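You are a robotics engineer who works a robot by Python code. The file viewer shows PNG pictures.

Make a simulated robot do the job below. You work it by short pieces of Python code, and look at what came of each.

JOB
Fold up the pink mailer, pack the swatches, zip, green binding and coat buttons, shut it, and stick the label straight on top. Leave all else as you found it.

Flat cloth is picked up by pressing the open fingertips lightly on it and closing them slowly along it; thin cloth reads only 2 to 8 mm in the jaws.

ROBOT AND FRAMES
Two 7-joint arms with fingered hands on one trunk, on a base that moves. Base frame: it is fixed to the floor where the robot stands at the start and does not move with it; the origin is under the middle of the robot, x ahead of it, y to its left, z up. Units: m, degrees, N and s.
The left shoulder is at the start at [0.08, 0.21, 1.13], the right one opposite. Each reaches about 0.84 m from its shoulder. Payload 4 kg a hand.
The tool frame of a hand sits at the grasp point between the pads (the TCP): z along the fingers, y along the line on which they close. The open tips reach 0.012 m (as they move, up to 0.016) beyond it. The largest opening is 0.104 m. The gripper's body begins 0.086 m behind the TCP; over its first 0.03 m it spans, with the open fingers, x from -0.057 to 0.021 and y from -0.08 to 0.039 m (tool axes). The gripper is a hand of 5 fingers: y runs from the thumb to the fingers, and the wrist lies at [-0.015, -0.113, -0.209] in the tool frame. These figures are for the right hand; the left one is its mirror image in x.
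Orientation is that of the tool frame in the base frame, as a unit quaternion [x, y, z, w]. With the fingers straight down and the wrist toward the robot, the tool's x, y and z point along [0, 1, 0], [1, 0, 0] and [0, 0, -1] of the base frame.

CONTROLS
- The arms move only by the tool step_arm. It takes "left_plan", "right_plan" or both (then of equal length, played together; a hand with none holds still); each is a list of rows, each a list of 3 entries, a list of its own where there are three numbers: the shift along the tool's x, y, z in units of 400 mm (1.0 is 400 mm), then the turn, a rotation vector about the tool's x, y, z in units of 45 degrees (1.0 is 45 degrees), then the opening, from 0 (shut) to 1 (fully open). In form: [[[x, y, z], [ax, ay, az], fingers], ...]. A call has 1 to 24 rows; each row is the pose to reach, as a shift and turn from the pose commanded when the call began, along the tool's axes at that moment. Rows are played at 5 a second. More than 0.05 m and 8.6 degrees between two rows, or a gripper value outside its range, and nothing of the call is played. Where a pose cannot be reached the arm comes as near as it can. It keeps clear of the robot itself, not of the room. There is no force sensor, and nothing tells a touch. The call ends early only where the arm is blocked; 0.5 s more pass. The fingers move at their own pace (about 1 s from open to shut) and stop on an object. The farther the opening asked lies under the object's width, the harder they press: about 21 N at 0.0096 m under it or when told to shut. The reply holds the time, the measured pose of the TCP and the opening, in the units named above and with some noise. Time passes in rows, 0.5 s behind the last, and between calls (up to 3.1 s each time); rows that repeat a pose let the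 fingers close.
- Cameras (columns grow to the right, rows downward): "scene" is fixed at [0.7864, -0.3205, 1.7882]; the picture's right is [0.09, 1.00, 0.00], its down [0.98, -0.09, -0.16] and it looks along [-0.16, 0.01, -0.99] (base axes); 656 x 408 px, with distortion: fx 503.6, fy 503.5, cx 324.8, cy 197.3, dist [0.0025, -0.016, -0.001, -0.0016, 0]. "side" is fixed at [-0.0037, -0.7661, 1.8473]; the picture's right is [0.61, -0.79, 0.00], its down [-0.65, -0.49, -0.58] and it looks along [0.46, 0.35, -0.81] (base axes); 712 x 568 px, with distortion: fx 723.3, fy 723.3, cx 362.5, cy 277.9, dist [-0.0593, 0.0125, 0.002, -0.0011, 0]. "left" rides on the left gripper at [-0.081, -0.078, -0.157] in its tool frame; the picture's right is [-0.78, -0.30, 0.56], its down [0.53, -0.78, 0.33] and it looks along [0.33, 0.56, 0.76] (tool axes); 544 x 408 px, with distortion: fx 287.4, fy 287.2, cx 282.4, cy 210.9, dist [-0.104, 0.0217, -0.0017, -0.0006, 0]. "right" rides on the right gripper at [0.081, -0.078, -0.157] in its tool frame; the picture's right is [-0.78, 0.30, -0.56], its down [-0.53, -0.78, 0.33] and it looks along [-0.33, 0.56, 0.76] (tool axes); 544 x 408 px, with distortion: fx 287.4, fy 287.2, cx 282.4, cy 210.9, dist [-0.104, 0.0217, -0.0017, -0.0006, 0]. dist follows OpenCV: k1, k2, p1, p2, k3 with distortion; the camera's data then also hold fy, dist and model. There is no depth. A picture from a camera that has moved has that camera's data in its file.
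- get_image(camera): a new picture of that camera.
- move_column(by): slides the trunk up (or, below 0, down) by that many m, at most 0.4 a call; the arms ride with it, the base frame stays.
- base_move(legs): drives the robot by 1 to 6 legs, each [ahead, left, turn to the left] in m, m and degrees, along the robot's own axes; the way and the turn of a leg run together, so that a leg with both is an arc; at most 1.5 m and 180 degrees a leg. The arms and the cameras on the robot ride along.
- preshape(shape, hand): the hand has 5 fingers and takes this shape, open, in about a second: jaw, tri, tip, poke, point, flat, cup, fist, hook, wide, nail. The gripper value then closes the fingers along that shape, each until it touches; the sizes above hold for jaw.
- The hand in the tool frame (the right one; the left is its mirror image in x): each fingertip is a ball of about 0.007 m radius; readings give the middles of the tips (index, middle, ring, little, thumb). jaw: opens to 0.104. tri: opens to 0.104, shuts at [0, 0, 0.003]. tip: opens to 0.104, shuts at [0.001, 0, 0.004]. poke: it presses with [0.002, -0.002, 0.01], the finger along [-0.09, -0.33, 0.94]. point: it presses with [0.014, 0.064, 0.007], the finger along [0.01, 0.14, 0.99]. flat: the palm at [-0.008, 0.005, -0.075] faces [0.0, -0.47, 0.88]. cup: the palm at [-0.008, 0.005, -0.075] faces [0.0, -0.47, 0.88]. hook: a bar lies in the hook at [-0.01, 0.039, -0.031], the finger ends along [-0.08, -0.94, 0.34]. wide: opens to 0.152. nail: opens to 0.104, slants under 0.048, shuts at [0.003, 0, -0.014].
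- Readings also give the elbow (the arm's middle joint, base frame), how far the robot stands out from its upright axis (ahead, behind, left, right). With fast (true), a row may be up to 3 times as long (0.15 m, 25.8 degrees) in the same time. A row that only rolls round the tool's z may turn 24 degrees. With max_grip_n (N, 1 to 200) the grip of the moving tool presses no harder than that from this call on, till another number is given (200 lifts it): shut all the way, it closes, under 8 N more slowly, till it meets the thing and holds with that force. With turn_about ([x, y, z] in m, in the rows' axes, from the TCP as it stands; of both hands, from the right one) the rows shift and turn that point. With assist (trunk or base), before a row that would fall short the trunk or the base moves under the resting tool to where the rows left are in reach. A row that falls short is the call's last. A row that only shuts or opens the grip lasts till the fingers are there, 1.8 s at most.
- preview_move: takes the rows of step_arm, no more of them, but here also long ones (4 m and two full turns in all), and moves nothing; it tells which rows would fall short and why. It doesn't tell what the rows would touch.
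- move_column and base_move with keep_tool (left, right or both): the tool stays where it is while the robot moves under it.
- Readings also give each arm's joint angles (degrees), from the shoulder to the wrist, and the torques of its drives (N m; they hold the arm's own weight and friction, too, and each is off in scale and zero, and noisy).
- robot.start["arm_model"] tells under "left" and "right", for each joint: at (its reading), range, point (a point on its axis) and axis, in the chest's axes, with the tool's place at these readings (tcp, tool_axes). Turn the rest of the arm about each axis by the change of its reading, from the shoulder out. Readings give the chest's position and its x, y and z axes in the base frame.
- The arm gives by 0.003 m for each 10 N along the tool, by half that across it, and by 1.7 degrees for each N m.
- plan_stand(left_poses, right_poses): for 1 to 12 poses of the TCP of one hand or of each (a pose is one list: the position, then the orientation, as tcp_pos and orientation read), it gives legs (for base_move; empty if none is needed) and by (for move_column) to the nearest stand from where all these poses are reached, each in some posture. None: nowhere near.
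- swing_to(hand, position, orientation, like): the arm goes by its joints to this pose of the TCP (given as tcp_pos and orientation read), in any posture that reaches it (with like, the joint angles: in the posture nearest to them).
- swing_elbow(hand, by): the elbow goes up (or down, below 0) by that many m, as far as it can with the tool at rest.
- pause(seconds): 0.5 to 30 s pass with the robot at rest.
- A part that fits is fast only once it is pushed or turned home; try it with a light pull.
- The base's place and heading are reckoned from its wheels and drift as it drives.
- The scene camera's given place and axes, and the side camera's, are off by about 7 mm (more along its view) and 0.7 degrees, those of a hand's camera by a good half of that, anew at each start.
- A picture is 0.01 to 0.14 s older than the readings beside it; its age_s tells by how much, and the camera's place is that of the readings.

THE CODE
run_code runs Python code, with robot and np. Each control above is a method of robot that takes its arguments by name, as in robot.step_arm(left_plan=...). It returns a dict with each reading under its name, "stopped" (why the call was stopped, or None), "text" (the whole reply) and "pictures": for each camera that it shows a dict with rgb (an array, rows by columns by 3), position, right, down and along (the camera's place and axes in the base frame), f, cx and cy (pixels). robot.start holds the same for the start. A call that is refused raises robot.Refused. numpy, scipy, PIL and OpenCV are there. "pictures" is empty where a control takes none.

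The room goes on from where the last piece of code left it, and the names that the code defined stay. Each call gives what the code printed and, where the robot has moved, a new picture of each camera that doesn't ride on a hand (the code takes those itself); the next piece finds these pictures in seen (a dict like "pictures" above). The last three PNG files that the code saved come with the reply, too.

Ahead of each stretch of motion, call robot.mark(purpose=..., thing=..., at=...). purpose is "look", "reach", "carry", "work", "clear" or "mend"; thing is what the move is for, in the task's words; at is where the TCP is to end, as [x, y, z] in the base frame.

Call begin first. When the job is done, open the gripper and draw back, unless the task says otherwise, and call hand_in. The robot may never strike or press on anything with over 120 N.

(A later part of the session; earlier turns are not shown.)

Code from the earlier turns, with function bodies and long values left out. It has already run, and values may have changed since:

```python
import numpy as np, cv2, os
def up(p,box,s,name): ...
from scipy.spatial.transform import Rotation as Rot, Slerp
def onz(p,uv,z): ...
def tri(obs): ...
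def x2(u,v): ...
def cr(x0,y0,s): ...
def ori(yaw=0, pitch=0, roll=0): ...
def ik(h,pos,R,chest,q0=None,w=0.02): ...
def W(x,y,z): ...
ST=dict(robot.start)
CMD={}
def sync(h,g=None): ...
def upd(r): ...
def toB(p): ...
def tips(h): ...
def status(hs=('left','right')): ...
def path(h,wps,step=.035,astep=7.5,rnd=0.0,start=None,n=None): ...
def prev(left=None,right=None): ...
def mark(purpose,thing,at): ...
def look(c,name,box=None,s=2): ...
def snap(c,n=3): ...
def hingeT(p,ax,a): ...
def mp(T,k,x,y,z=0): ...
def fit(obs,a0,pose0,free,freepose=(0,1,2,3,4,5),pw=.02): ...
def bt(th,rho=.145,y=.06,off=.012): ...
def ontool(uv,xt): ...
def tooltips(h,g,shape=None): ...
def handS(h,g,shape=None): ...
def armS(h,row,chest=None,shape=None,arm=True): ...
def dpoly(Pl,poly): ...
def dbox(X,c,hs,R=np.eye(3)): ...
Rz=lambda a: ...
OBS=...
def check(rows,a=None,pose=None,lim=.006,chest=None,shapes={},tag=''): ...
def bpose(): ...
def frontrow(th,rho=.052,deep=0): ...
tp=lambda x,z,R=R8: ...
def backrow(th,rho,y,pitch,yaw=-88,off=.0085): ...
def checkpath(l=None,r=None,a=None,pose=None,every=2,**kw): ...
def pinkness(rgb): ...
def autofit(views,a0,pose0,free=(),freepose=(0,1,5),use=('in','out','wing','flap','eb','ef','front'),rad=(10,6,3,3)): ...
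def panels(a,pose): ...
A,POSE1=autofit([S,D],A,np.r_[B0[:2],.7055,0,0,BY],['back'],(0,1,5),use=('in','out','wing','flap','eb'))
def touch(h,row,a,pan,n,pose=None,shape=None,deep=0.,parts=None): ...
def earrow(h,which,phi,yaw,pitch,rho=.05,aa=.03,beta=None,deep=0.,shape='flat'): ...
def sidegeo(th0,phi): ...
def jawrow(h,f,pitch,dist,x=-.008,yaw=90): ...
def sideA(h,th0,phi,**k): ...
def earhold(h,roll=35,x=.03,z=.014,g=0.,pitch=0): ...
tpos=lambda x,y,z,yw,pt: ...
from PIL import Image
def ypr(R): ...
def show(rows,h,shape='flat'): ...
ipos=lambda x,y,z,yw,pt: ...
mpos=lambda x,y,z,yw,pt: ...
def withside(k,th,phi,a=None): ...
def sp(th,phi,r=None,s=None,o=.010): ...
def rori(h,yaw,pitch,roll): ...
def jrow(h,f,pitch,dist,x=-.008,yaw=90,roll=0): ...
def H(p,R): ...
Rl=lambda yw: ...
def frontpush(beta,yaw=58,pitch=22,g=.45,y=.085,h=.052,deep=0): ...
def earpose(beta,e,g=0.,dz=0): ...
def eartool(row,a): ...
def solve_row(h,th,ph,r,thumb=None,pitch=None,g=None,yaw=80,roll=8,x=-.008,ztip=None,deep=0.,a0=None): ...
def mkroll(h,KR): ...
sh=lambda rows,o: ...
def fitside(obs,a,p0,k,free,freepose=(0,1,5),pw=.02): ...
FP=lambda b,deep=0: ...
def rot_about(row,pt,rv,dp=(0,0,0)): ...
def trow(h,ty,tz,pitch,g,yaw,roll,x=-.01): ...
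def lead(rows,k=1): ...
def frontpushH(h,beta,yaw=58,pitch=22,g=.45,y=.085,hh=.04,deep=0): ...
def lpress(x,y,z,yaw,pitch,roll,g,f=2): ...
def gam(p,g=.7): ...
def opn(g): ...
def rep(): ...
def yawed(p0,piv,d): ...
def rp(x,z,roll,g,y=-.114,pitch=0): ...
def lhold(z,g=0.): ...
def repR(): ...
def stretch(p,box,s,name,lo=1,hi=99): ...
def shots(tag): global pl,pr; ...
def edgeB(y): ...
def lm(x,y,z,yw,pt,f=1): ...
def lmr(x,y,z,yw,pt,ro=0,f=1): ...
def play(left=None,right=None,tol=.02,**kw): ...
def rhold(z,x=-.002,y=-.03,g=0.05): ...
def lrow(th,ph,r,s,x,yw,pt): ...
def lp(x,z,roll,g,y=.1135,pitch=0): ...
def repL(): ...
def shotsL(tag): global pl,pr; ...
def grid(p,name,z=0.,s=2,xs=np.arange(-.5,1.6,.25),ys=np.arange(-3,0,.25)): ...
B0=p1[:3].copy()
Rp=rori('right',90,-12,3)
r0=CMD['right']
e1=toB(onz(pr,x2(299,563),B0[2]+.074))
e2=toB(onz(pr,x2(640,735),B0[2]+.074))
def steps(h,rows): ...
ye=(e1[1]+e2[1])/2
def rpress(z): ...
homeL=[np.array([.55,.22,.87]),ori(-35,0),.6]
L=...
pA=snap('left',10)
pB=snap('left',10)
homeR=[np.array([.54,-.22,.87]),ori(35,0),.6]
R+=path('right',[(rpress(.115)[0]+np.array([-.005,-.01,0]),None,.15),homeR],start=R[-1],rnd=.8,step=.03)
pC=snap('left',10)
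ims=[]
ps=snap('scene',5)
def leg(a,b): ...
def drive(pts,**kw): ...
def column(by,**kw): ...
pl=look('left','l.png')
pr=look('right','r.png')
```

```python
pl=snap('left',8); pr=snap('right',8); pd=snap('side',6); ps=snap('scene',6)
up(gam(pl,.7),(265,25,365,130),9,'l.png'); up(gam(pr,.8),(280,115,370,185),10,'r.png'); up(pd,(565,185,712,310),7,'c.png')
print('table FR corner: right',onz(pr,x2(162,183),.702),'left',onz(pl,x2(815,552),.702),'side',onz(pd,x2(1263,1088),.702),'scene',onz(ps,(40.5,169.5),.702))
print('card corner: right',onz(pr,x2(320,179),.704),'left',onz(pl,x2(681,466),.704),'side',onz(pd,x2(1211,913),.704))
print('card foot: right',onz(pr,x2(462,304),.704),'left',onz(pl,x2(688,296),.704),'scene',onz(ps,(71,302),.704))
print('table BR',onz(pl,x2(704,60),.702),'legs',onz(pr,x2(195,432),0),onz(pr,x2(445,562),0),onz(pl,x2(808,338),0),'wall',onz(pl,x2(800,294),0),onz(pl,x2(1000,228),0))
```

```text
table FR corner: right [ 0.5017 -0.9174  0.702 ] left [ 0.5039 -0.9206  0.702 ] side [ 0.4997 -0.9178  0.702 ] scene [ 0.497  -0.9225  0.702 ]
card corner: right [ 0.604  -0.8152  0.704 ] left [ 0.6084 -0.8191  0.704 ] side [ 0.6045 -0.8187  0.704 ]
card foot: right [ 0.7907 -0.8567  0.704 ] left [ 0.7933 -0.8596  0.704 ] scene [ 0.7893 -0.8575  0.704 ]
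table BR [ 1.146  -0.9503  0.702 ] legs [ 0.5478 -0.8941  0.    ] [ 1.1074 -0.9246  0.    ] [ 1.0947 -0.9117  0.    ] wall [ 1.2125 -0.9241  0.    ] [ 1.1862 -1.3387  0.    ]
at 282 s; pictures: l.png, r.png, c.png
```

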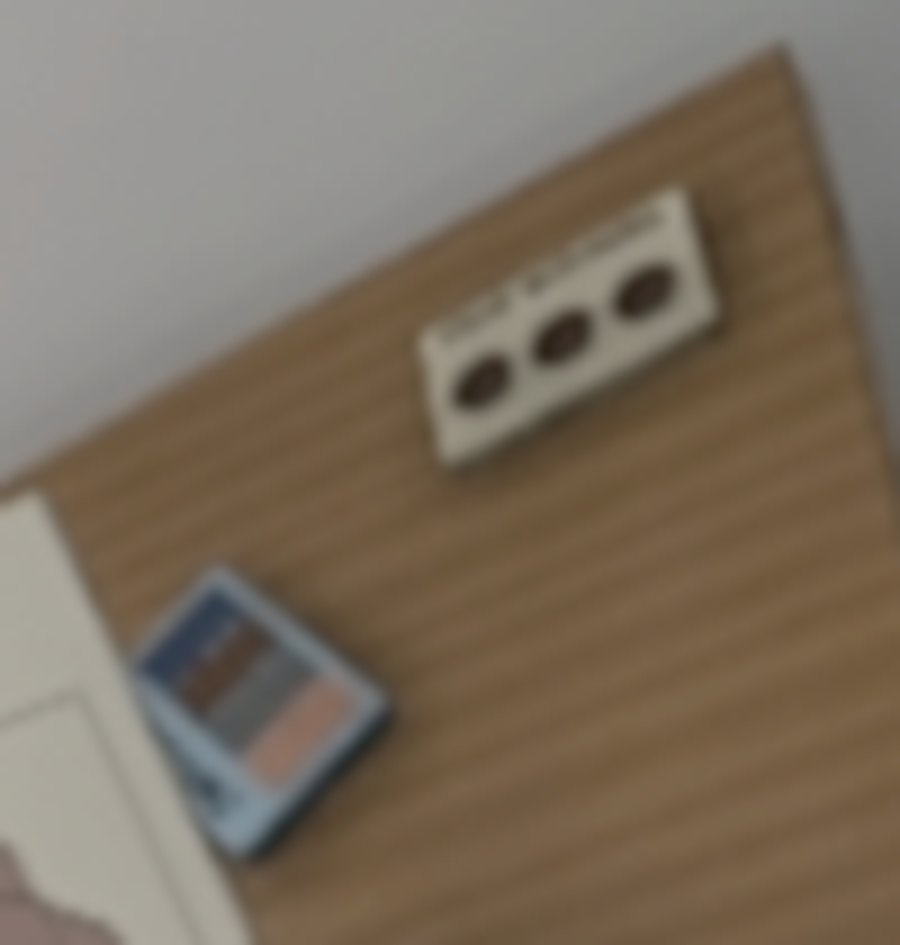

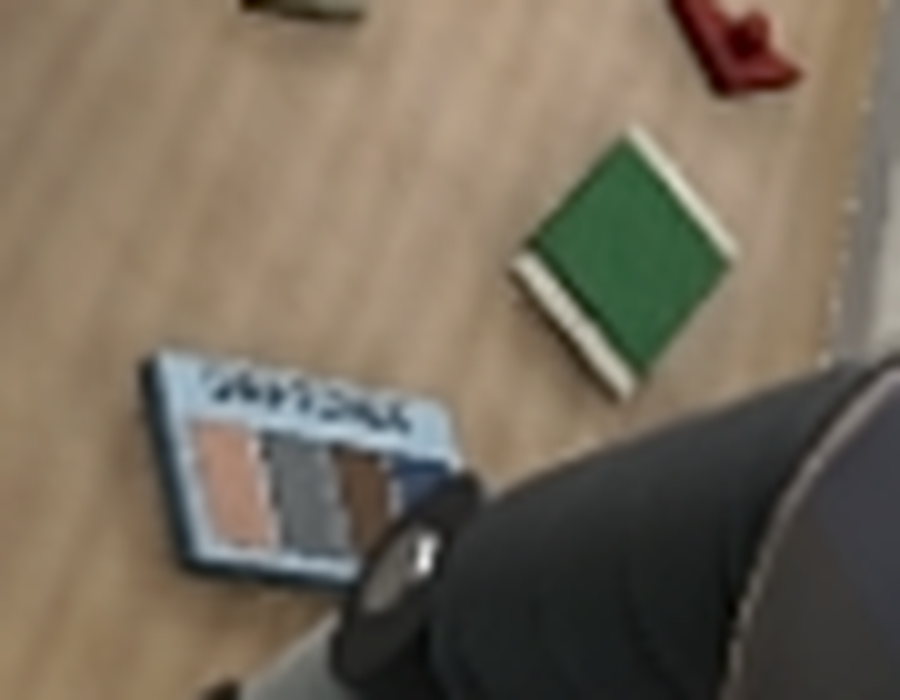

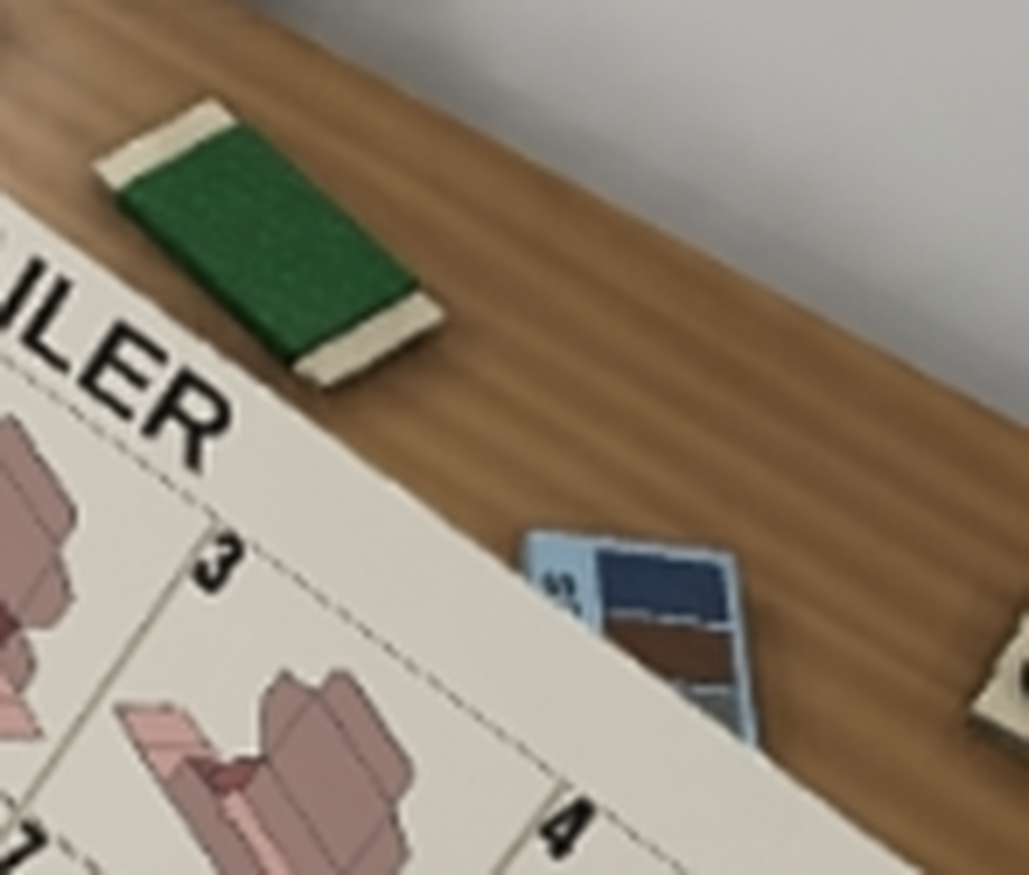

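```python
cl=cr(265,25,9);crr=cr(280,115,10);cd=cr(565,185,7)
def T_(o):
    r=tri(o);return r
print('sw near-left top',T_([(pr,crr(157,352)),(pl,cl(243,851))]))
print('sw near-right top',T_([(pr,crr(198,560)),(pl,cl(386,703))]))
print('sw far-left top',T_([(pr,crr(442,400)),(pd,cd(527,530))]))
print('sw far-right top',T_([(pl,cl(217,566)),(pd,cd(737,551))]))
for z in (.712,.716): print(z,[onz(pr,crr(*u),z).round(4) for u in ((157,352),(198,560),(442,400))],onz(pd,cd(737,551),z).round(4))
print('sw bottom',onz(pr,crr(184,571),.702),onz(pr,crr(139,367),.702))
for n,u,v in (('g NL',(628,138),(118,192)),('g NR',(526,248),(297,357)),('g FR',(640,374),(418,285)),('g FL',(730,265),(240,121)),('c NL',(633,125),(93,169)),('c NR',(512,266),(323,386)),('c FR',(627,400),(446,315)),('c FL',(738,252),(210,97))):
    print(n,T_([(pr,crr(*u)),(pd,cd(*v))]))
print('bt',T_([(pl,cl(443,462)),(pd,cd(974,707))]),[onz(pl,cl(*u),.71).round(4) for u in ((443,462),(718,312),(680,187),(418,335))])
```

```text
sw near-left top (array([ 0.9325, -0.7484,  0.7144]), [array([ 0.3, -0.2]), array([0.3, 0.2])])
sw near-right top (array([ 0.9607, -0.7973,  0.7121]), [array([ 0.4, -0.2]), array([0.4, 0.3])])
sw far-left top (array([ 1.0241, -0.6889,  0.7027]), [array([-0.3,  0. ]), array([ 0.1, -0.4])])
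sw far-right top (array([ 1.0595, -0.7429,  0.7017]), [array([-0.1,  1.5]), array([ 1.9, -1.1])])
0.712 [array([ 0.9329, -0.747 ,  0.712 ]), array([ 0.9597, -0.7987,  0.712 ]), array([ 1.0191, -0.6987,  0.712 ])] [ 1.0451 -0.7412  0.712 ]
0.716 [array([ 0.9311, -0.7512,  0.716 ]), array([ 0.9576, -0.8025,  0.716 ]), array([ 1.0166, -0.7033,  0.716 ])] [ 1.0414 -0.7412  0.716 ]
sw bottom [ 0.9619 -0.7951  0.702 ] [ 0.9339 -0.7448  0.702 ]
g NL (array([ 1.0718, -0.5345,  0.6991]), [array([-0.8,  0. ]), array([ 0.4, -1.1])])
g NR (array([ 1.0449, -0.6068,  0.6983]), [array([-0.2,  0. ]), array([ 0.1, -0.2])])
g FR (array([ 1.0928, -0.6235,  0.6994]), [array([-0.4,  0. ]), array([ 0.2, -0.6])])
g FL (array([ 1.1217, -0.551 ,  0.6978]), [array([-0.6,  0. ]), array([ 0.4, -0.8])])
c NL (array([ 1.0752, -0.5242,  0.6978]), [array([-0.4,  0. ]), array([ 0.2, -0.6])])
c NR (array([ 1.0409, -0.6176,  0.6979]), [array([-0.4,  0. ]), array([ 0.2, -0.5])])
c FR (array([ 1.0904, -0.6348,  0.6971]), [array([-0.7,  0. ]), array([ 0.4, -0.9])])
c FL (array([ 1.1269, -0.5388,  0.6952]), [array([-0.5,  0. ]), array([ 0.3, -0.7])])
bt (array([ 1.051 , -0.82  ,  0.7002]), [array([-0.3,  1.8]), array([ 2.2, -1. ])]) [array([ 1.0443, -0.8251,  0.71  ]), array([ 1.0432, -0.9118,  0.71  ]), array([ 1.101 , -0.9114,  0.71  ]), array([ 1.1027, -0.825 ,  0.71  ])]
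at 282 s; pictures: none, as the robot has not moved
```

```python
OBS['wall']=(np.array([1.255,-.9,1.]),np.array([.05,1.5,1.]),Rz(-2.1))
OBS['cardfoot']=(np.array([.735,-.655,.76]),np.array([.095,.14,.06]),Rz(-11))
mark('reach','swatches',[.989,-.749,.80])
drive([(.76,-1.19,68)])
SW=np.array([.989,-.749,.702]);Rs=ori(119,0)
R=path('right',[(SW+[.01,-.03,.17],Rs,.8),(SW+[0,0,.075],Rs,.82)],rnd=1,step=.04)
print(len(R),steps('right',R));checkpath(None,R+[[SW+[0,0,.0125],Rs,.8]],lim=.04,every=3);prev(right=R+[[SW+[0,0,.04],Rs,.8],[SW+[0,0,.0125],Rs,.8]])
pr=look('right','r.png')
```

```text
drive None [0.7605, -1.1836, 67.4] t 285.3 []
10 (np.float64(0.037), np.float64(2.3))
0 r/wall:wrist+23 | hands forearm-forearm 316
3 hands index-index 277
6 hands index-cam 238
9 hands indexTip-cam 233
10 r/table:middleTip+1,indexTip+2,thumbTip+3,ringTip+5 | hands forearm-forearm 263
right every row is in reach
right fingertips at the last pose, as now bent (base frame): [[0.966, -0.718, 0.713], [0.98, -0.71, 0.713], [0.995, -0.701, 0.717], [1.007, -0.696, 0.728], [1.008, -0.783, 0.714]]
at 285 s; pictures: scene, side, r.png
```

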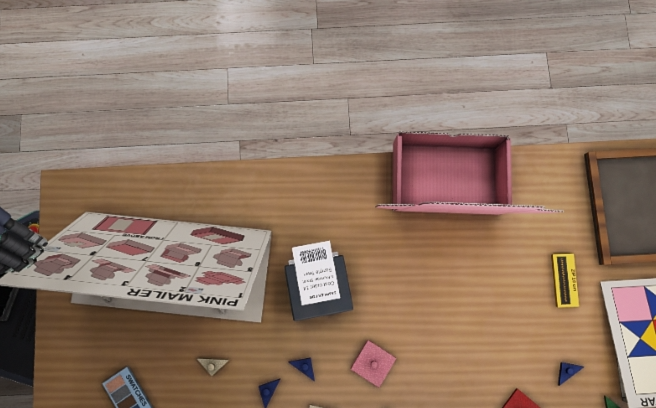

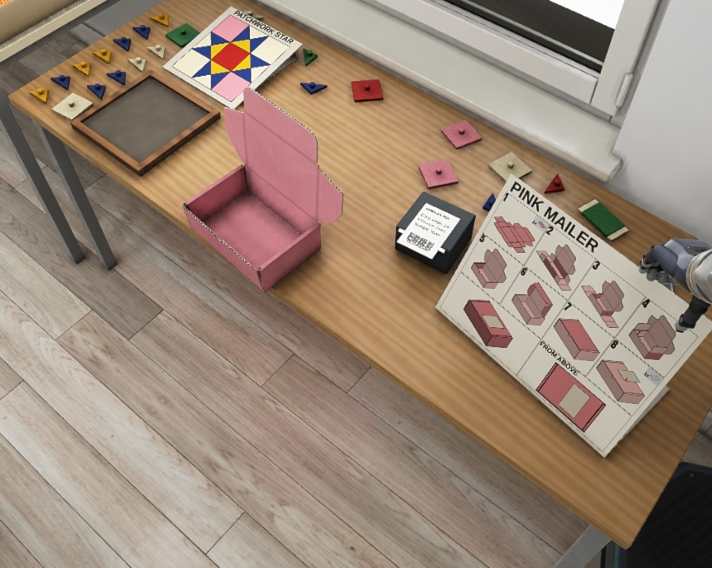

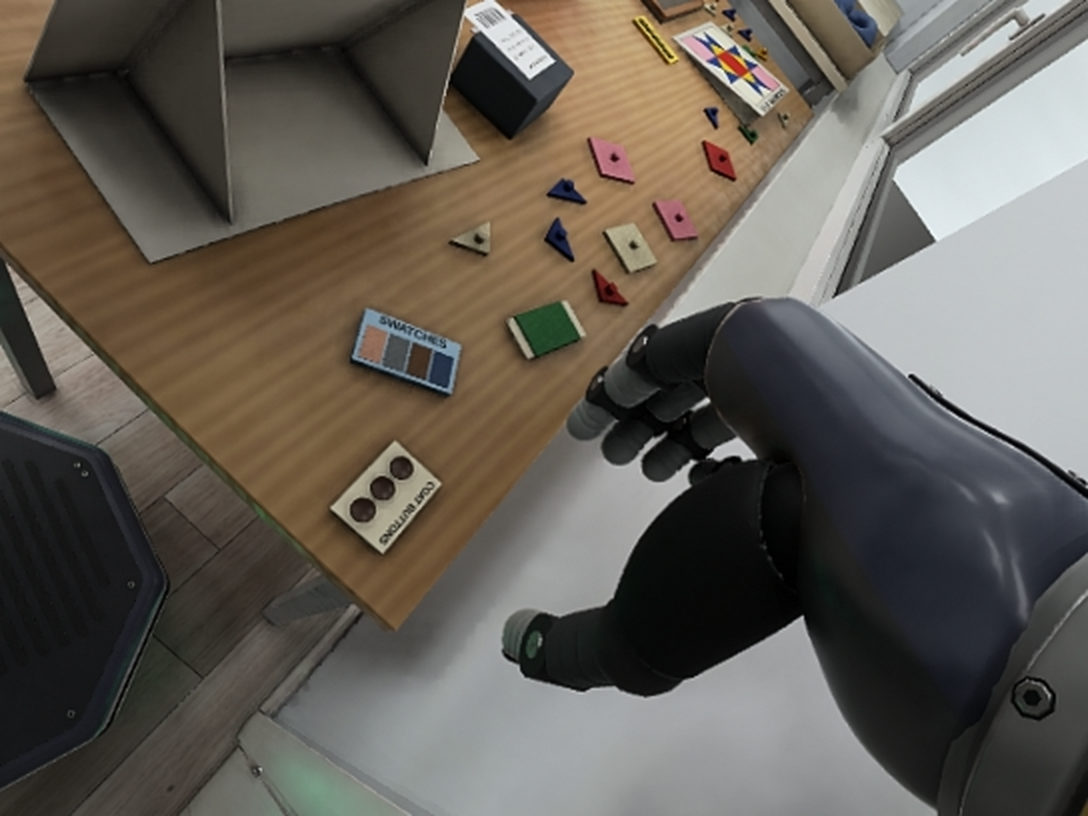

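```python
PR1=snap('right',6)
print([onz(PR1,x2(*u),.713).round(4) for u in ((367,308),(351,358),(451,391),(462,343))])
play(right=R); PR2=snap('right',6); status(['right'])
up(gam(PR1,.8),(155,130,305,285),7,'a.png'); up(gam(PR2,.8),(0,0,544,408),2,'r.png')
```

```text
[array([ 0.9379, -0.7481,  0.713 ]), array([ 0.9635, -0.7991,  0.713 ]), array([ 1.05  , -0.7505,  0.713 ]), array([ 1.0247, -0.6989,  0.713 ])]
t 287.8 stopped None chest [0.7642, -1.1839, 1.3497]
right tcp [ 0.9887 -0.7489  0.7817] B [ 0.4777 -0.6589  0.0769] err mm [-0.3  0.1  4.7] ang [-0.   0.1 -0. ] w 0.085
   q [-31.3, 17.8, 29.4, 57.7, 25.1, -51.2, -62.6] tau [0.27, 7.09, -0.53, 5.63, 0.57, 0.33, -0.04] elbow [0.9686, -1.1207, 1.0592]
at 288 s; pictures: scene, side, a.png, r.png
```

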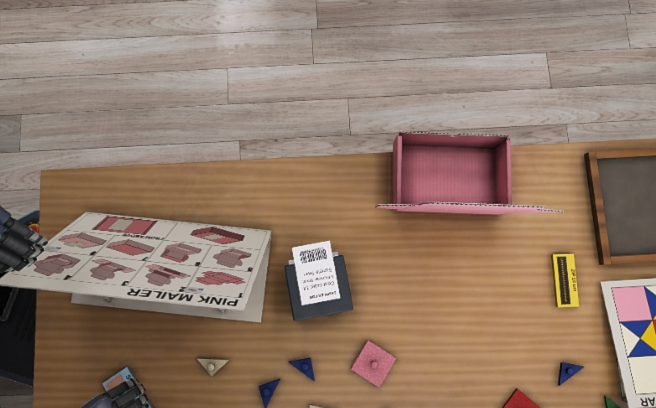

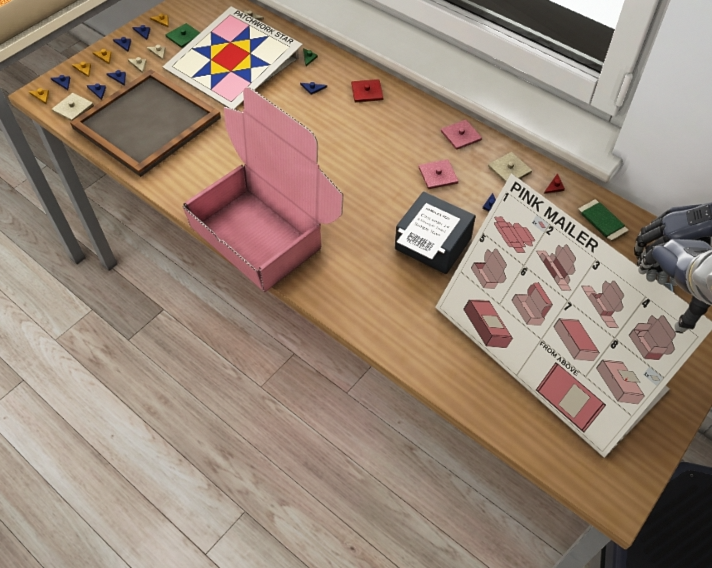

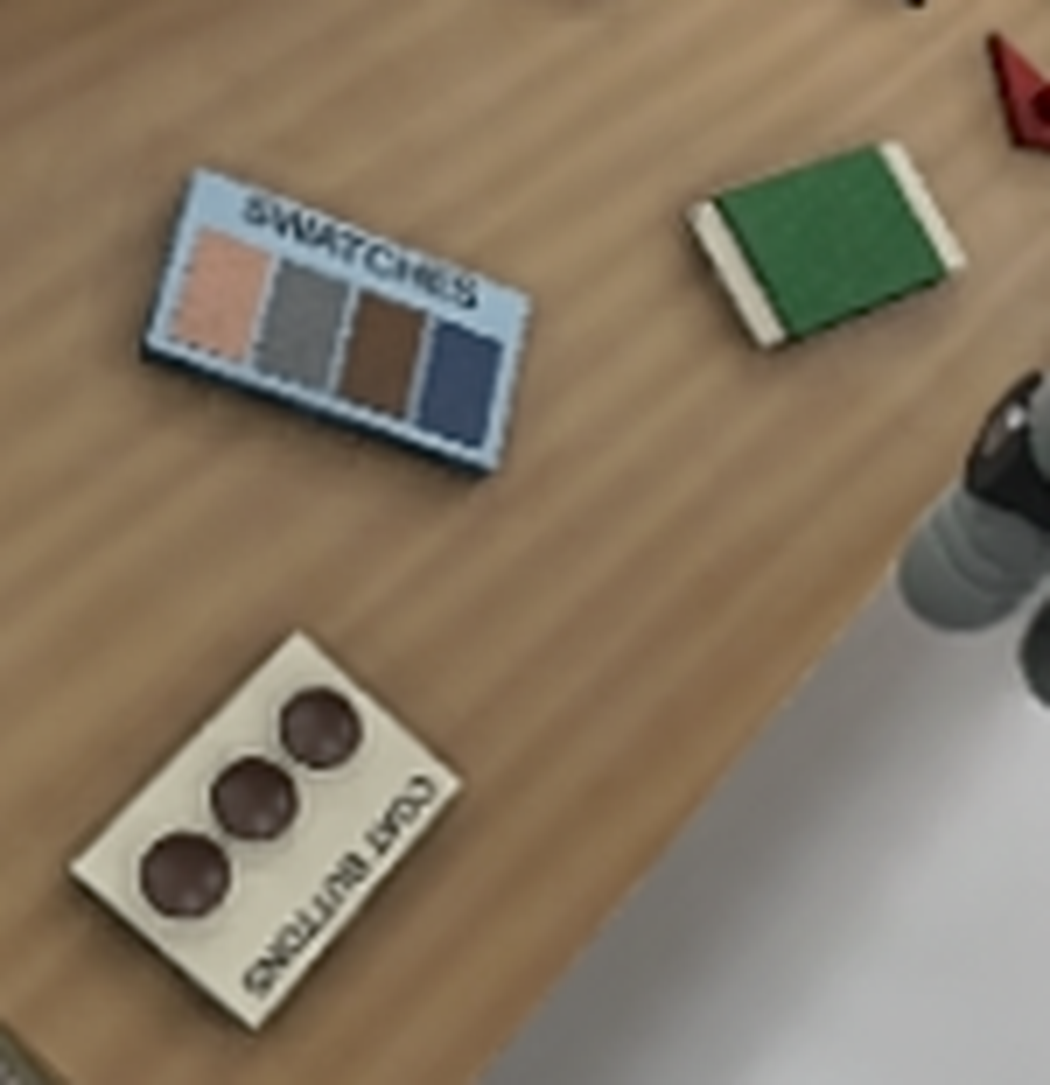

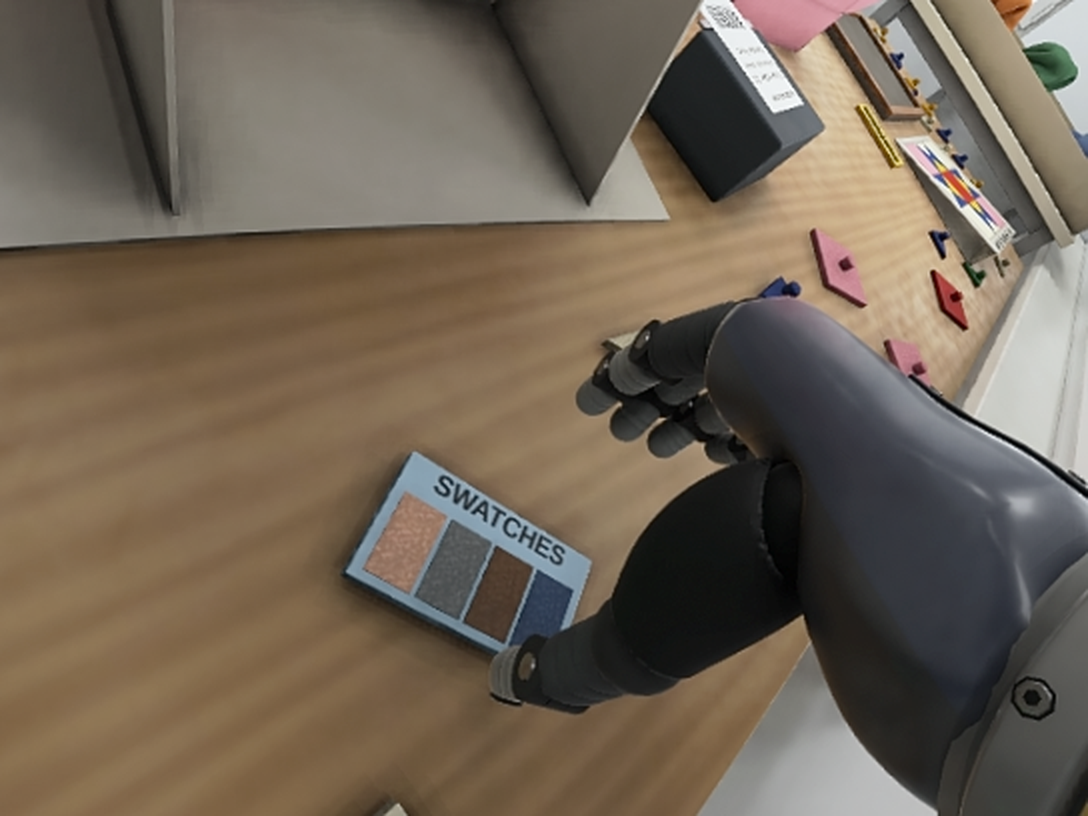

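```python
status()
```

```text
t 287.8 stopped None chest [0.7642, -1.1839, 1.3497]
left tcp [ 0.6942 -0.7832  1.0393] B [ 0.1896 -0.7291  0.3345] err mm [-3.1  0.6 -0.8] ang [-0.2 -0.   0.1] w 0.0605
   q [33.8, -1.1, -7.9, 129.1, 32.8, -105.3, -45.5] tau [-0.1, 3.14, -0.06, 5.04, 0.64, 0.49, 0.04] elbow [0.6044, -1.0579, 1.0531]
right tcp [ 0.9887 -0.7489  0.7817] B [ 0.4777 -0.6589  0.0769] err mm [-0.3  0.1  4.7] ang [-0.   0.1 -0. ] w 0.085
   q [-31.3, 17.8, 29.4, 57.7, 25.1, -51.2, -62.6] tau [0.27, 7.09, -0.53, 5.63, 0.57, 0.33, -0.04] elbow [0.9686, -1.1207, 1.0592]
at 288 s; pictures: none, as the robot has not moved
```

```python
PR3=look('right','r.png')
PS=look('side','s.png',s=1.5)
print(tips('right'))
print(CMD['right'])
for uv in [(414,451),(346,572),(592,562)]: print(onz(PR3,x2(*uv),.713))
```

```text
Traceback (most recent call last):
  File "code199", line 2, in <module>
    PS=look('side','s.png',s=1.5)
  File "code8", line 65, in look
    p=snap(c); h,w=p['rgb'].shape[:2]; up(p,box or (0,0,w,h),s,name); return p
                                       ~~^^^^^^^^^^^^^^^^^^^^^^^^^^^
  File "code1", line 14, in up
    im=im.resize((im.width*s,im.height*s),Image.LANCZOS); im.save(name)
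TypeError: 'float' object cannot be interpreted as an integer
at 288 s; pictures: r.png
```

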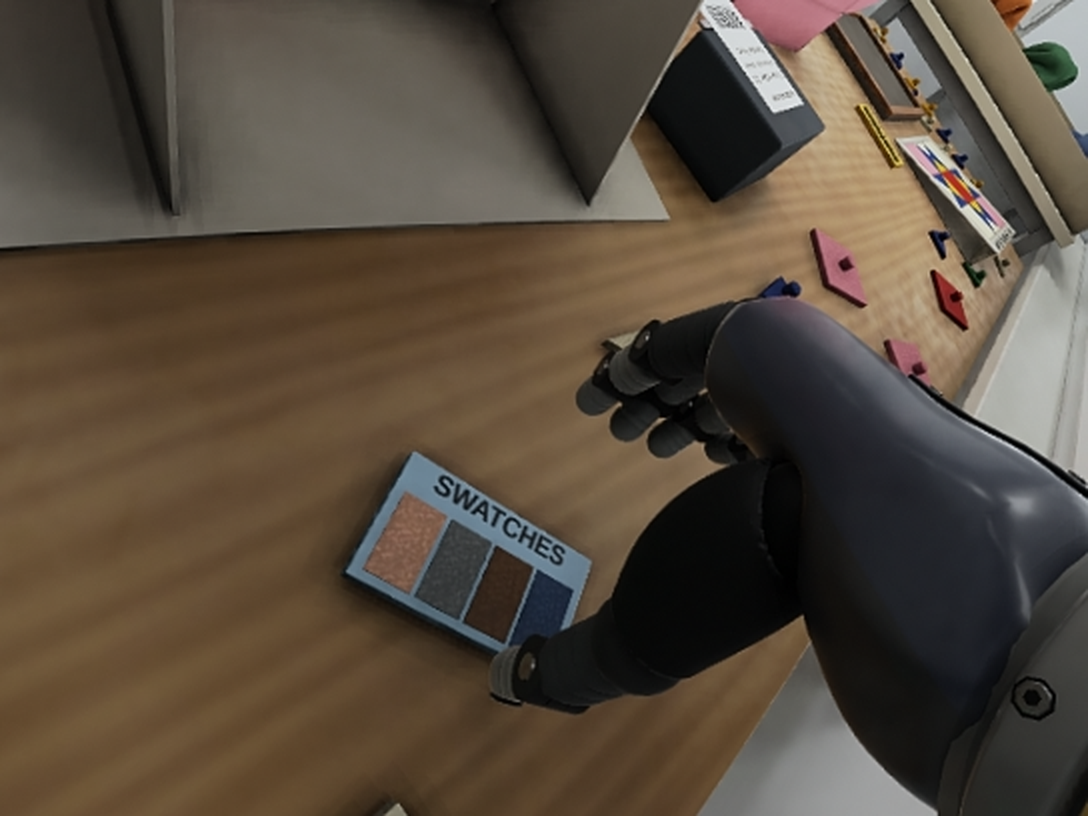

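```python
print(tips('right'))
print(CMD['right'])
for uv in [(414,451),(346,572),(592,562)]: print(onz(PR3,x2(*uv),.713))
up(PR3,(160,210,310,340),6,'r.png')
```

```text
[[ 0.9598 -0.7084  0.778 ]
 [ 0.9746 -0.7008  0.7774]
 [ 0.9886 -0.6913  0.7814]
 [ 1.0014 -0.6846  0.7977]
 [ 1.0134 -0.7934  0.7788]]
[array([ 0.989, -0.749,  0.777]), array([[-0.8746, -0.4848,  0.    ],
       [-0.4848,  0.8746,  0.    ],
       [-0.    ,  0.    , -1.    ]]), 0.82]
[ 0.937  -0.7477  0.713 ]
[ 0.9638 -0.7982  0.713 ]
[ 1.0254 -0.7015  0.713 ]
at 288 s; pictures: r.png
```

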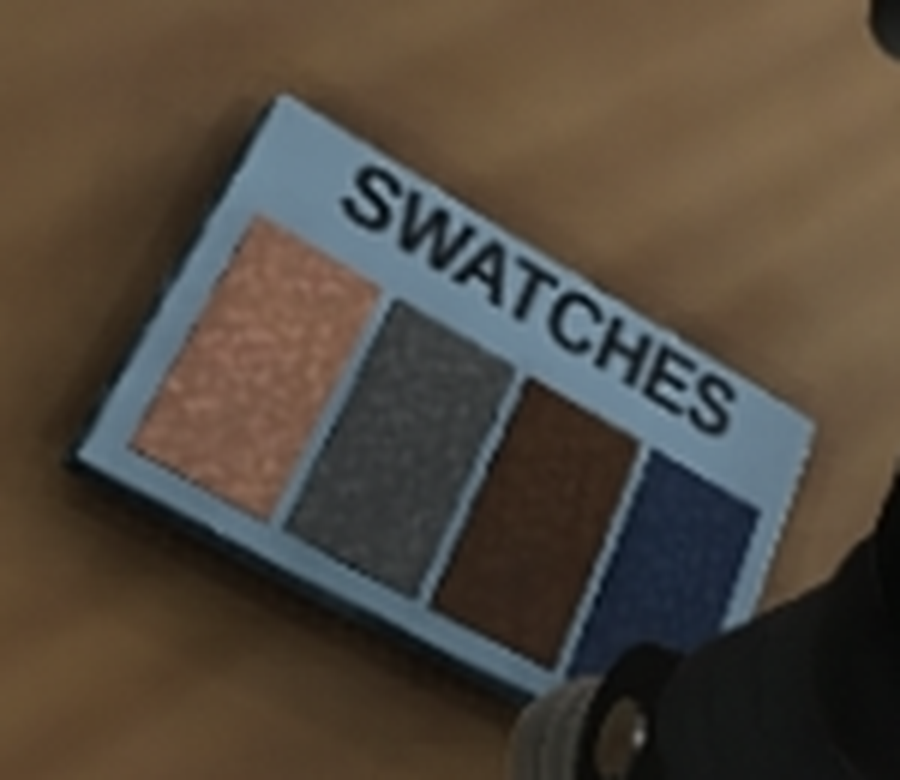

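```python
SW=np.array([.9946,-.750,.702]); Rs=ori(118,0)
mark('reach','swatches',SW+[0,0,.011])
play(right=path('right',[(SW+[0,0,.04],Rs,.8),(SW+[0,0,.0095],Rs,.8)],step=.02))
status(('right',)); print(tips('right'))
PR4=look('right','r.png')
```

```text
t 289.1 stopped None chest [0.7643, -1.1835, 1.3494]
right tcp [ 0.9967 -0.7476  0.7151] B [ 0.4855 -0.6567  0.0103] err mm [2.1 2.4 3.6] ang [-0.2  0.3  0.1] w 0.0827
   q [-26.8, 23.3, 33.6, 37.5, 29.0, -40.1, -77.4] tau [-0.31, 6.72, -0.41, 5.47, 0.5, 0.0, 0.1] elbow [0.9725, -1.0905, 1.0681]
[[ 0.9676 -0.7066  0.7111]
 [ 0.9833 -0.6993  0.7107]
 [ 0.9982 -0.6912  0.7153]
 [ 1.0105 -0.6852  0.7305]
 [ 1.0196 -0.7906  0.7122]]
at 289 s; pictures: scene, side, r.png
```

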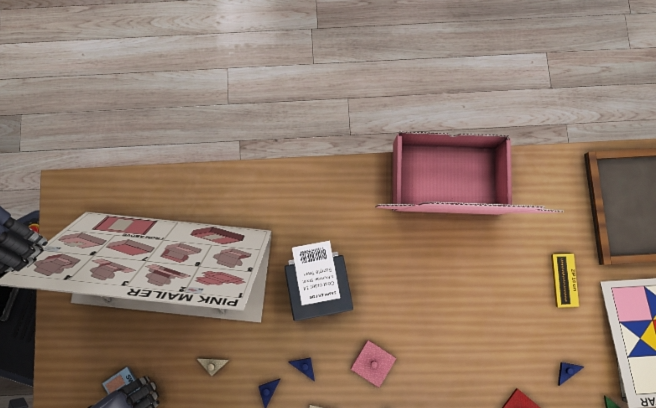

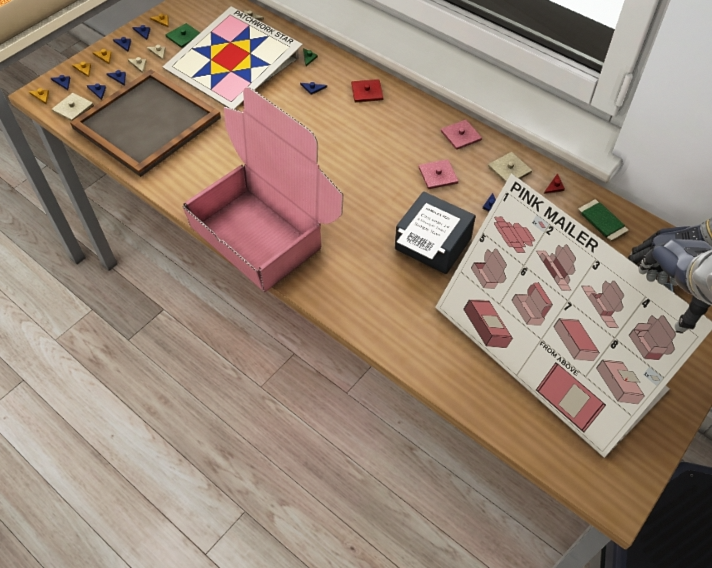

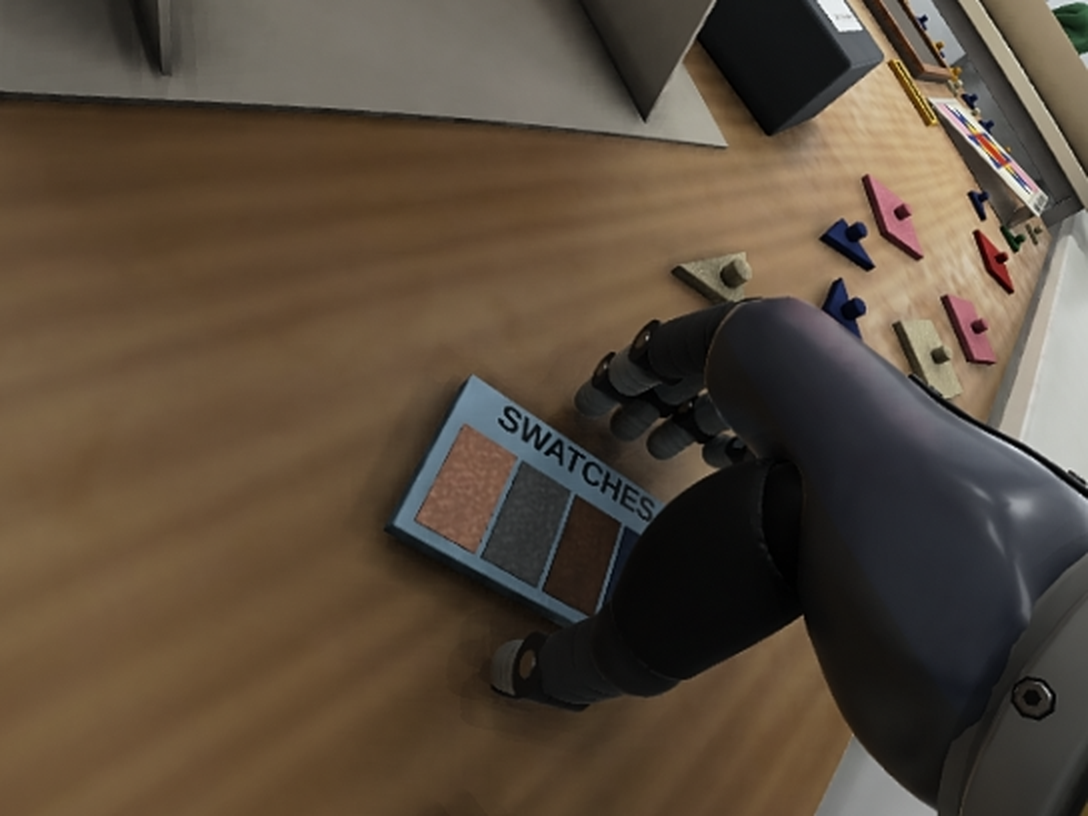

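```python
print(tri([(PR3,x2(414,451)),(PR4,x2(472,376))]))
print(tri([(PR3,x2(346,572)),(PR4,x2(389,524))]))
for uv in [(472,376),(389,524)]: print(onz(PR4,x2(*uv),.713))
up(PR4,(180,170,340,360),5,'r.png')
```

```text
(array([ 0.938 , -0.7492,  0.7165]), [array([0.7, 0.6]), array([-0.9, -0.7])])
(array([ 0.9639, -0.7983,  0.7136]), [array([0.1, 0.1]), array([-0.2, -0.1])])
[ 0.9382 -0.7465  0.713 ]
[ 0.964  -0.7981  0.713 ]
at 289 s; pictures: r.png
```

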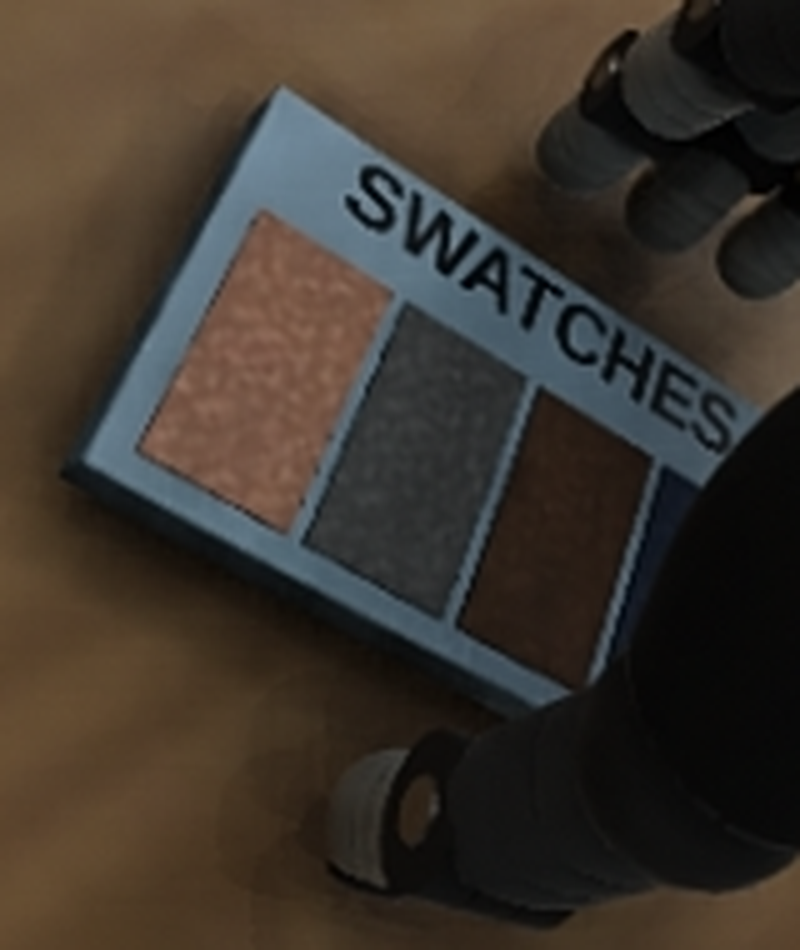

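```python
p=SW+[-.001,-.002,.0075]
play(right=[[p,Rs,.74],[p,Rs,.4]],max_grip_n=12)
status(('right',)); print(tips('right'))
PR5=look('right','r.png')
```

```text
t 290.4 stopped None chest [0.7643, -1.1838, 1.3494]
right tcp [ 0.9946 -0.751   0.7121] B [ 0.4838 -0.6603  0.0073] err mm [1.  1.  2.6] ang [-0.2  0.3  0.1] w 0.0524
   q [-27.1, 22.8, 33.5, 37.7, 29.4, -39.8, -77.5] tau [-0.02, 6.92, -0.3, 5.48, 0.57, 0.09, 0.01] elbow [0.969, -1.0965, 1.0649]
[[ 0.9737 -0.7244  0.7084]
 [ 0.9888 -0.7163  0.7079]
 [ 1.0049 -0.7108  0.7109]
 [ 1.0171 -0.704   0.724 ]
 [ 1.0108 -0.7818  0.7094]]
at 290 s; pictures: scene, side, r.png
```

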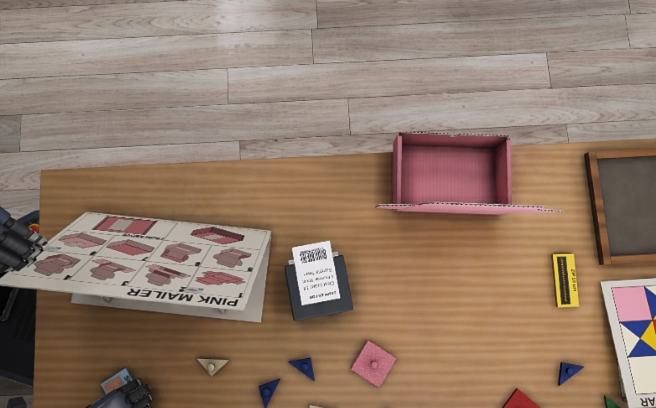

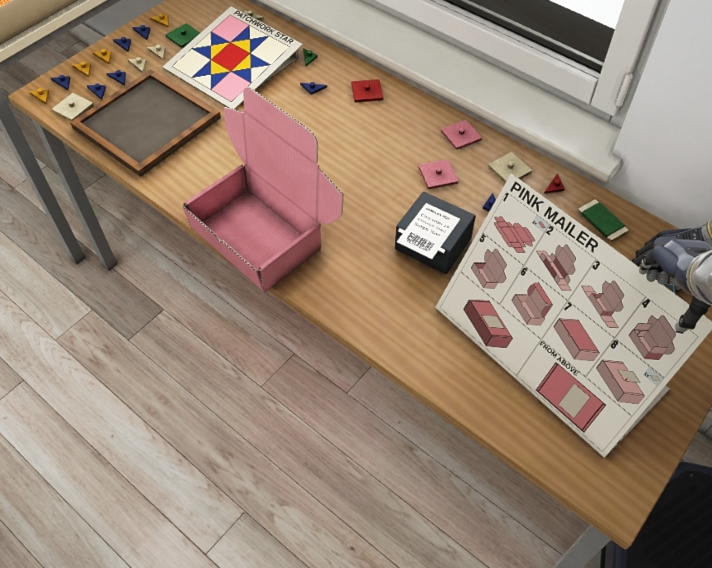

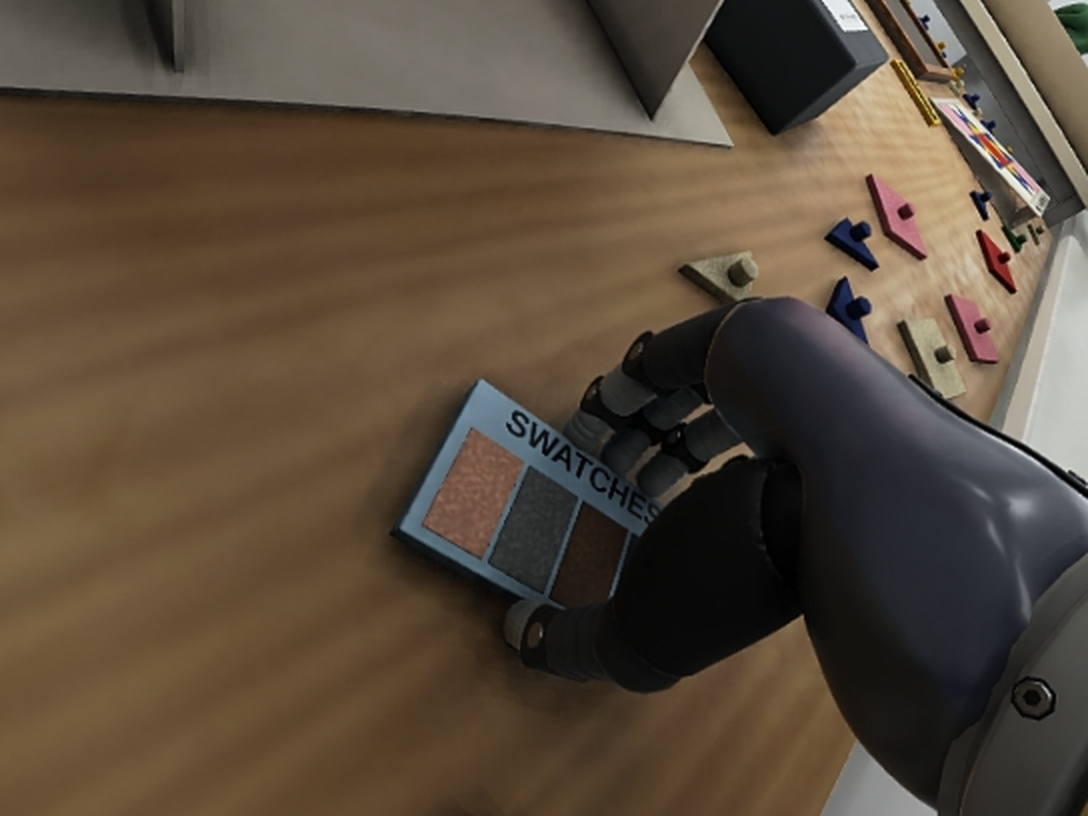

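```python
def ikw(h,p,R,st,q0=None):
    hd=Rz(st[3]); q,e1,e2,el=ik(h,hd.T@(np.array(p)-st[:3]),hd.T@R,np.zeros(3),q0 if q0 is not None else ST[h+'_joint angles']); return q,e1,e2,(hd@el+st[:3]).round(2)
ZP=np.array([.83,.19,.7125])
for st in [(.21,0,1.35,0),(.21,0,1.18,0),(.27,0,1.35,0),(.27,0,1.25,0),(.30,0,1.25,0),(.30,0,1.3,0),(.34,0,1.35,0),(.27,0,1.18,0)]:
    st=np.array(st); print(st)
    print('  R place',ikw('right',W(.008,-.035,.011),ori(83,0),st),' above',ikw('right',W(.008,-.035,.14),ori(83,0),st)[:3])
    print('  L zip',ikw('left',ZP,ori(-90,0),st))
    print('  L place',ikw('left',W(.008,.04,.011),ori(-97,0),st),' above',ikw('left',W(.008,.04,.14),ori(-97,0),st)[:3])
```

```text
[0.21 0.   1.35 0.  ]
  R place (array([ -25.,   13.,   31.,   49.,   35.,  -64., -104.]), np.float64(0.0), np.float64(0.0), array([ 0.33, -0.18,  1.05]))  above (array([-30.,   7.,  29.,  81.,  34., -83., -85.]), np.float64(0.0), np.float64(0.0))
  L zip (array([   7.,   48.,    2.,    3.,   41.,  -47., -124.]), np.float64(52.4), np.float64(17.1), array([0.5 , 0.24, 1.14]))
  L place (array([  -8.,   23.,  -17.,   36.,   52.,  -58., -102.]), np.float64(0.0), np.float64(0.0), array([0.39, 0.2 , 1.07]))  above (array([  4.,  17., -26.,  70.,  44., -78., -82.]), np.float64(0.0), np.float64(0.0))
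[0.21 0.   1.18 0.  ]
  R place (array([-30.,   8.,  29.,  88.,  33., -89., -81.]), np.float64(0.0), np.float64(0.0), array([ 0.3 , -0.19,  0.88]))  above (array([ -27.,   18.,   27.,  104.,   31., -111.,  -69.]), np.float64(0.0), np.float64(0.0))
  L zip (array([   9.,   63.,   -2.,    3.,   40.,  -73., -112.]), np.float64(8.2), np.float64(3.6), array([0.54, 0.25, 1.03]))
  L place (array([  4.,  17., -26.,  77.,  44., -84., -77.]), np.float64(0.0), np.float64(0.0), array([0.36, 0.22, 0.89]))  above (array([   3.,   26.,  -24.,   93.,   47., -101.,  -61.]), np.float64(0.0), np.float64(0.0))
[0.27 0.   1.35 0.  ]
  R place (array([-33.,  -0.,  28.,  62.,  43., -60., -99.]), np.float64(0.0), np.float64(0.0), array([ 0.33, -0.21,  1.05]))  above (array([-34.,  -6.,  26.,  92.,  39., -78., -80.]), np.float64(0.0), np.float64(0.0))
  L zip (array([   9.,   46.,    1.,    3.,   42.,  -53., -125.]), np.float64(28.6), np.float64(10.3), array([0.55, 0.24, 1.13]))
  L place (array([  1.,  11., -27.,  51.,  49., -58., -97.]), np.float64(0.0), np.float64(0.0), array([0.39, 0.22, 1.05]))  above (array([  9.,   5., -30.,  82.,  39., -79., -81.]), np.float64(0.0), np.float64(0.0))
[0.27 0.   1.25 0.  ]
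  R place (array([-34.,  -6.,  26.,  86.,  40., -74., -83.]), np.float64(0.0), np.float64(0.0), array([ 0.3 , -0.23,  0.95]))  above (array([-33.,  -2.,  27., 108.,  37., -95., -70.]), np.float64(0.0), np.float64(0.0))
  L zip (array([  11.,   55.,   -2.,    3.,   41.,  -70., -118.]), np.float64(1.7), np.float64(0.7), array([0.58, 0.25, 1.06]))
  L place (array([  9.,   5., -30.,  77.,  40., -75., -84.]), np.float64(0.0), np.float64(0.0), array([0.36, 0.22, 0.95]))  above (array([  8.,   9., -30.,  98.,  40., -94., -68.]), np.float64(0.0), np.float64(0.0))
[0.3  0.   1.25 0.  ]
  R place (array([-35., -12.,  23.,  90.,  42., -70., -81.]), np.float64(0.0), np.float64(0.0), array([ 0.31, -0.25,  0.96]))  above (array([-35.,  -9.,  26., 113.,  39., -92., -67.]), np.float64(0.0), np.float64(0.0))
  L zip (array([  13.,   43.,   -8.,   24.,   44.,  -78., -111.]), np.float64(0.0), np.float64(0.0), array([0.56, 0.26, 1.02]))
  L place (array([ 11.,  -1., -31.,  82.,  37., -75., -85.]), np.float64(0.0), np.float64(0.0), array([0.36, 0.22, 0.95]))  above (array([ 10.,   3., -31., 104.,  37., -94., -68.]), np.float64(0.0), np.float64(0.0))
[0.3 0.  1.3 0. ]
  R place (array([-35., -10.,  23.,  79.,  44., -63., -88.]), np.float64(0.0), np.float64(0.0), array([ 0.32, -0.24,  1.01]))  above (array([-35., -12.,  24., 105.,  40., -83., -72.]), np.float64(0.0), np.float64(0.0))
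  L zip (array([  11.,   50.,   -1.,    3.,   41.,  -65., -122.]), np.float64(3.9), np.float64(1.6), array([0.59, 0.25, 1.09]))
  L place (array([ 10.,   1., -31.,  71.,  40., -67., -90.]), np.float64(0.0), np.float64(0.0), array([0.37, 0.22, 1.  ]))  above (array([ 11.,   0., -31.,  96.,  36., -87., -75.]), np.float64(0.0), np.float64(0.0))
[0.34 0.   1.35 0.  ]
  R place (array([-35., -14.,  18.,  72.,  49., -53., -94.]), np.float64(0.0), np.float64(0.0), array([ 0.34, -0.26,  1.06]))  above (array([-35., -21.,  19., 101.,  43., -69., -75.]), np.float64(0.0), np.float64(0.0))
  L zip (array([  12.,   44.,   -1.,    3.,   42.,  -61., -127.]), np.float64(5.7), np.float64(2.2), array([0.61, 0.25, 1.12]))
  L place (array([ 11.,  -3., -32.,  64.,  41., -59., -97.]), np.float64(0.0), np.float64(0.0), array([0.38, 0.21, 1.05]))  above (array([ 12.,  -9., -30.,  94.,  32., -80., -84.]), np.float64(0.0), np.float64(0.0))
[0.27 0.   1.18 0.  ]
  R place (array([-34.,  -5.,  27.,  99.,  38., -84., -76.]), np.float64(0.0), np.float64(0.0), array([ 0.31, -0.23,  0.88]))  above (array([ -32.,    6.,   28.,  116.,   36., -110.,  -63.]), np.float64(0.0), np.float64(0.0))
  L zip (array([  13.,   48.,  -10.,   31.,   44.,  -86., -104.]), np.float64(0.0), np.float64(0.0), array([0.55, 0.26, 0.96]))
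  L place (array([  9.,   6., -30.,  90.,  39., -85., -76.]), np.float64(0.0), np.float64(0.0), array([0.36, 0.22, 0.88]))  above (array([   6.,   16.,  -28.,  106.,   45., -103.,  -57.]), np.float64(0.0), np.float64(0.0))
at 290 s; pictures: none, as the robot has not moved
```

```python
from PIL import Image
a=robot.start['pictures']['side']['rgb']; b=robot.start['pictures']['scene']['rgb']
Image.fromarray(a).resize((a.shape[1]*2,a.shape[0]*2),Image.LANCZOS).save('a.png'); Image.fromarray(b).resize((b.shape[1]*2,b.shape[0]*2),Image.LANCZOS).save('b.png')
print(robot.start.get('stands out'), robot.start.get('chest position'))
```

```text
[0.559, 0.27, 0.28, 0.275] [0.001, 0.0009, 1.1293]
at 290 s; pictures: a.png, b.png
```

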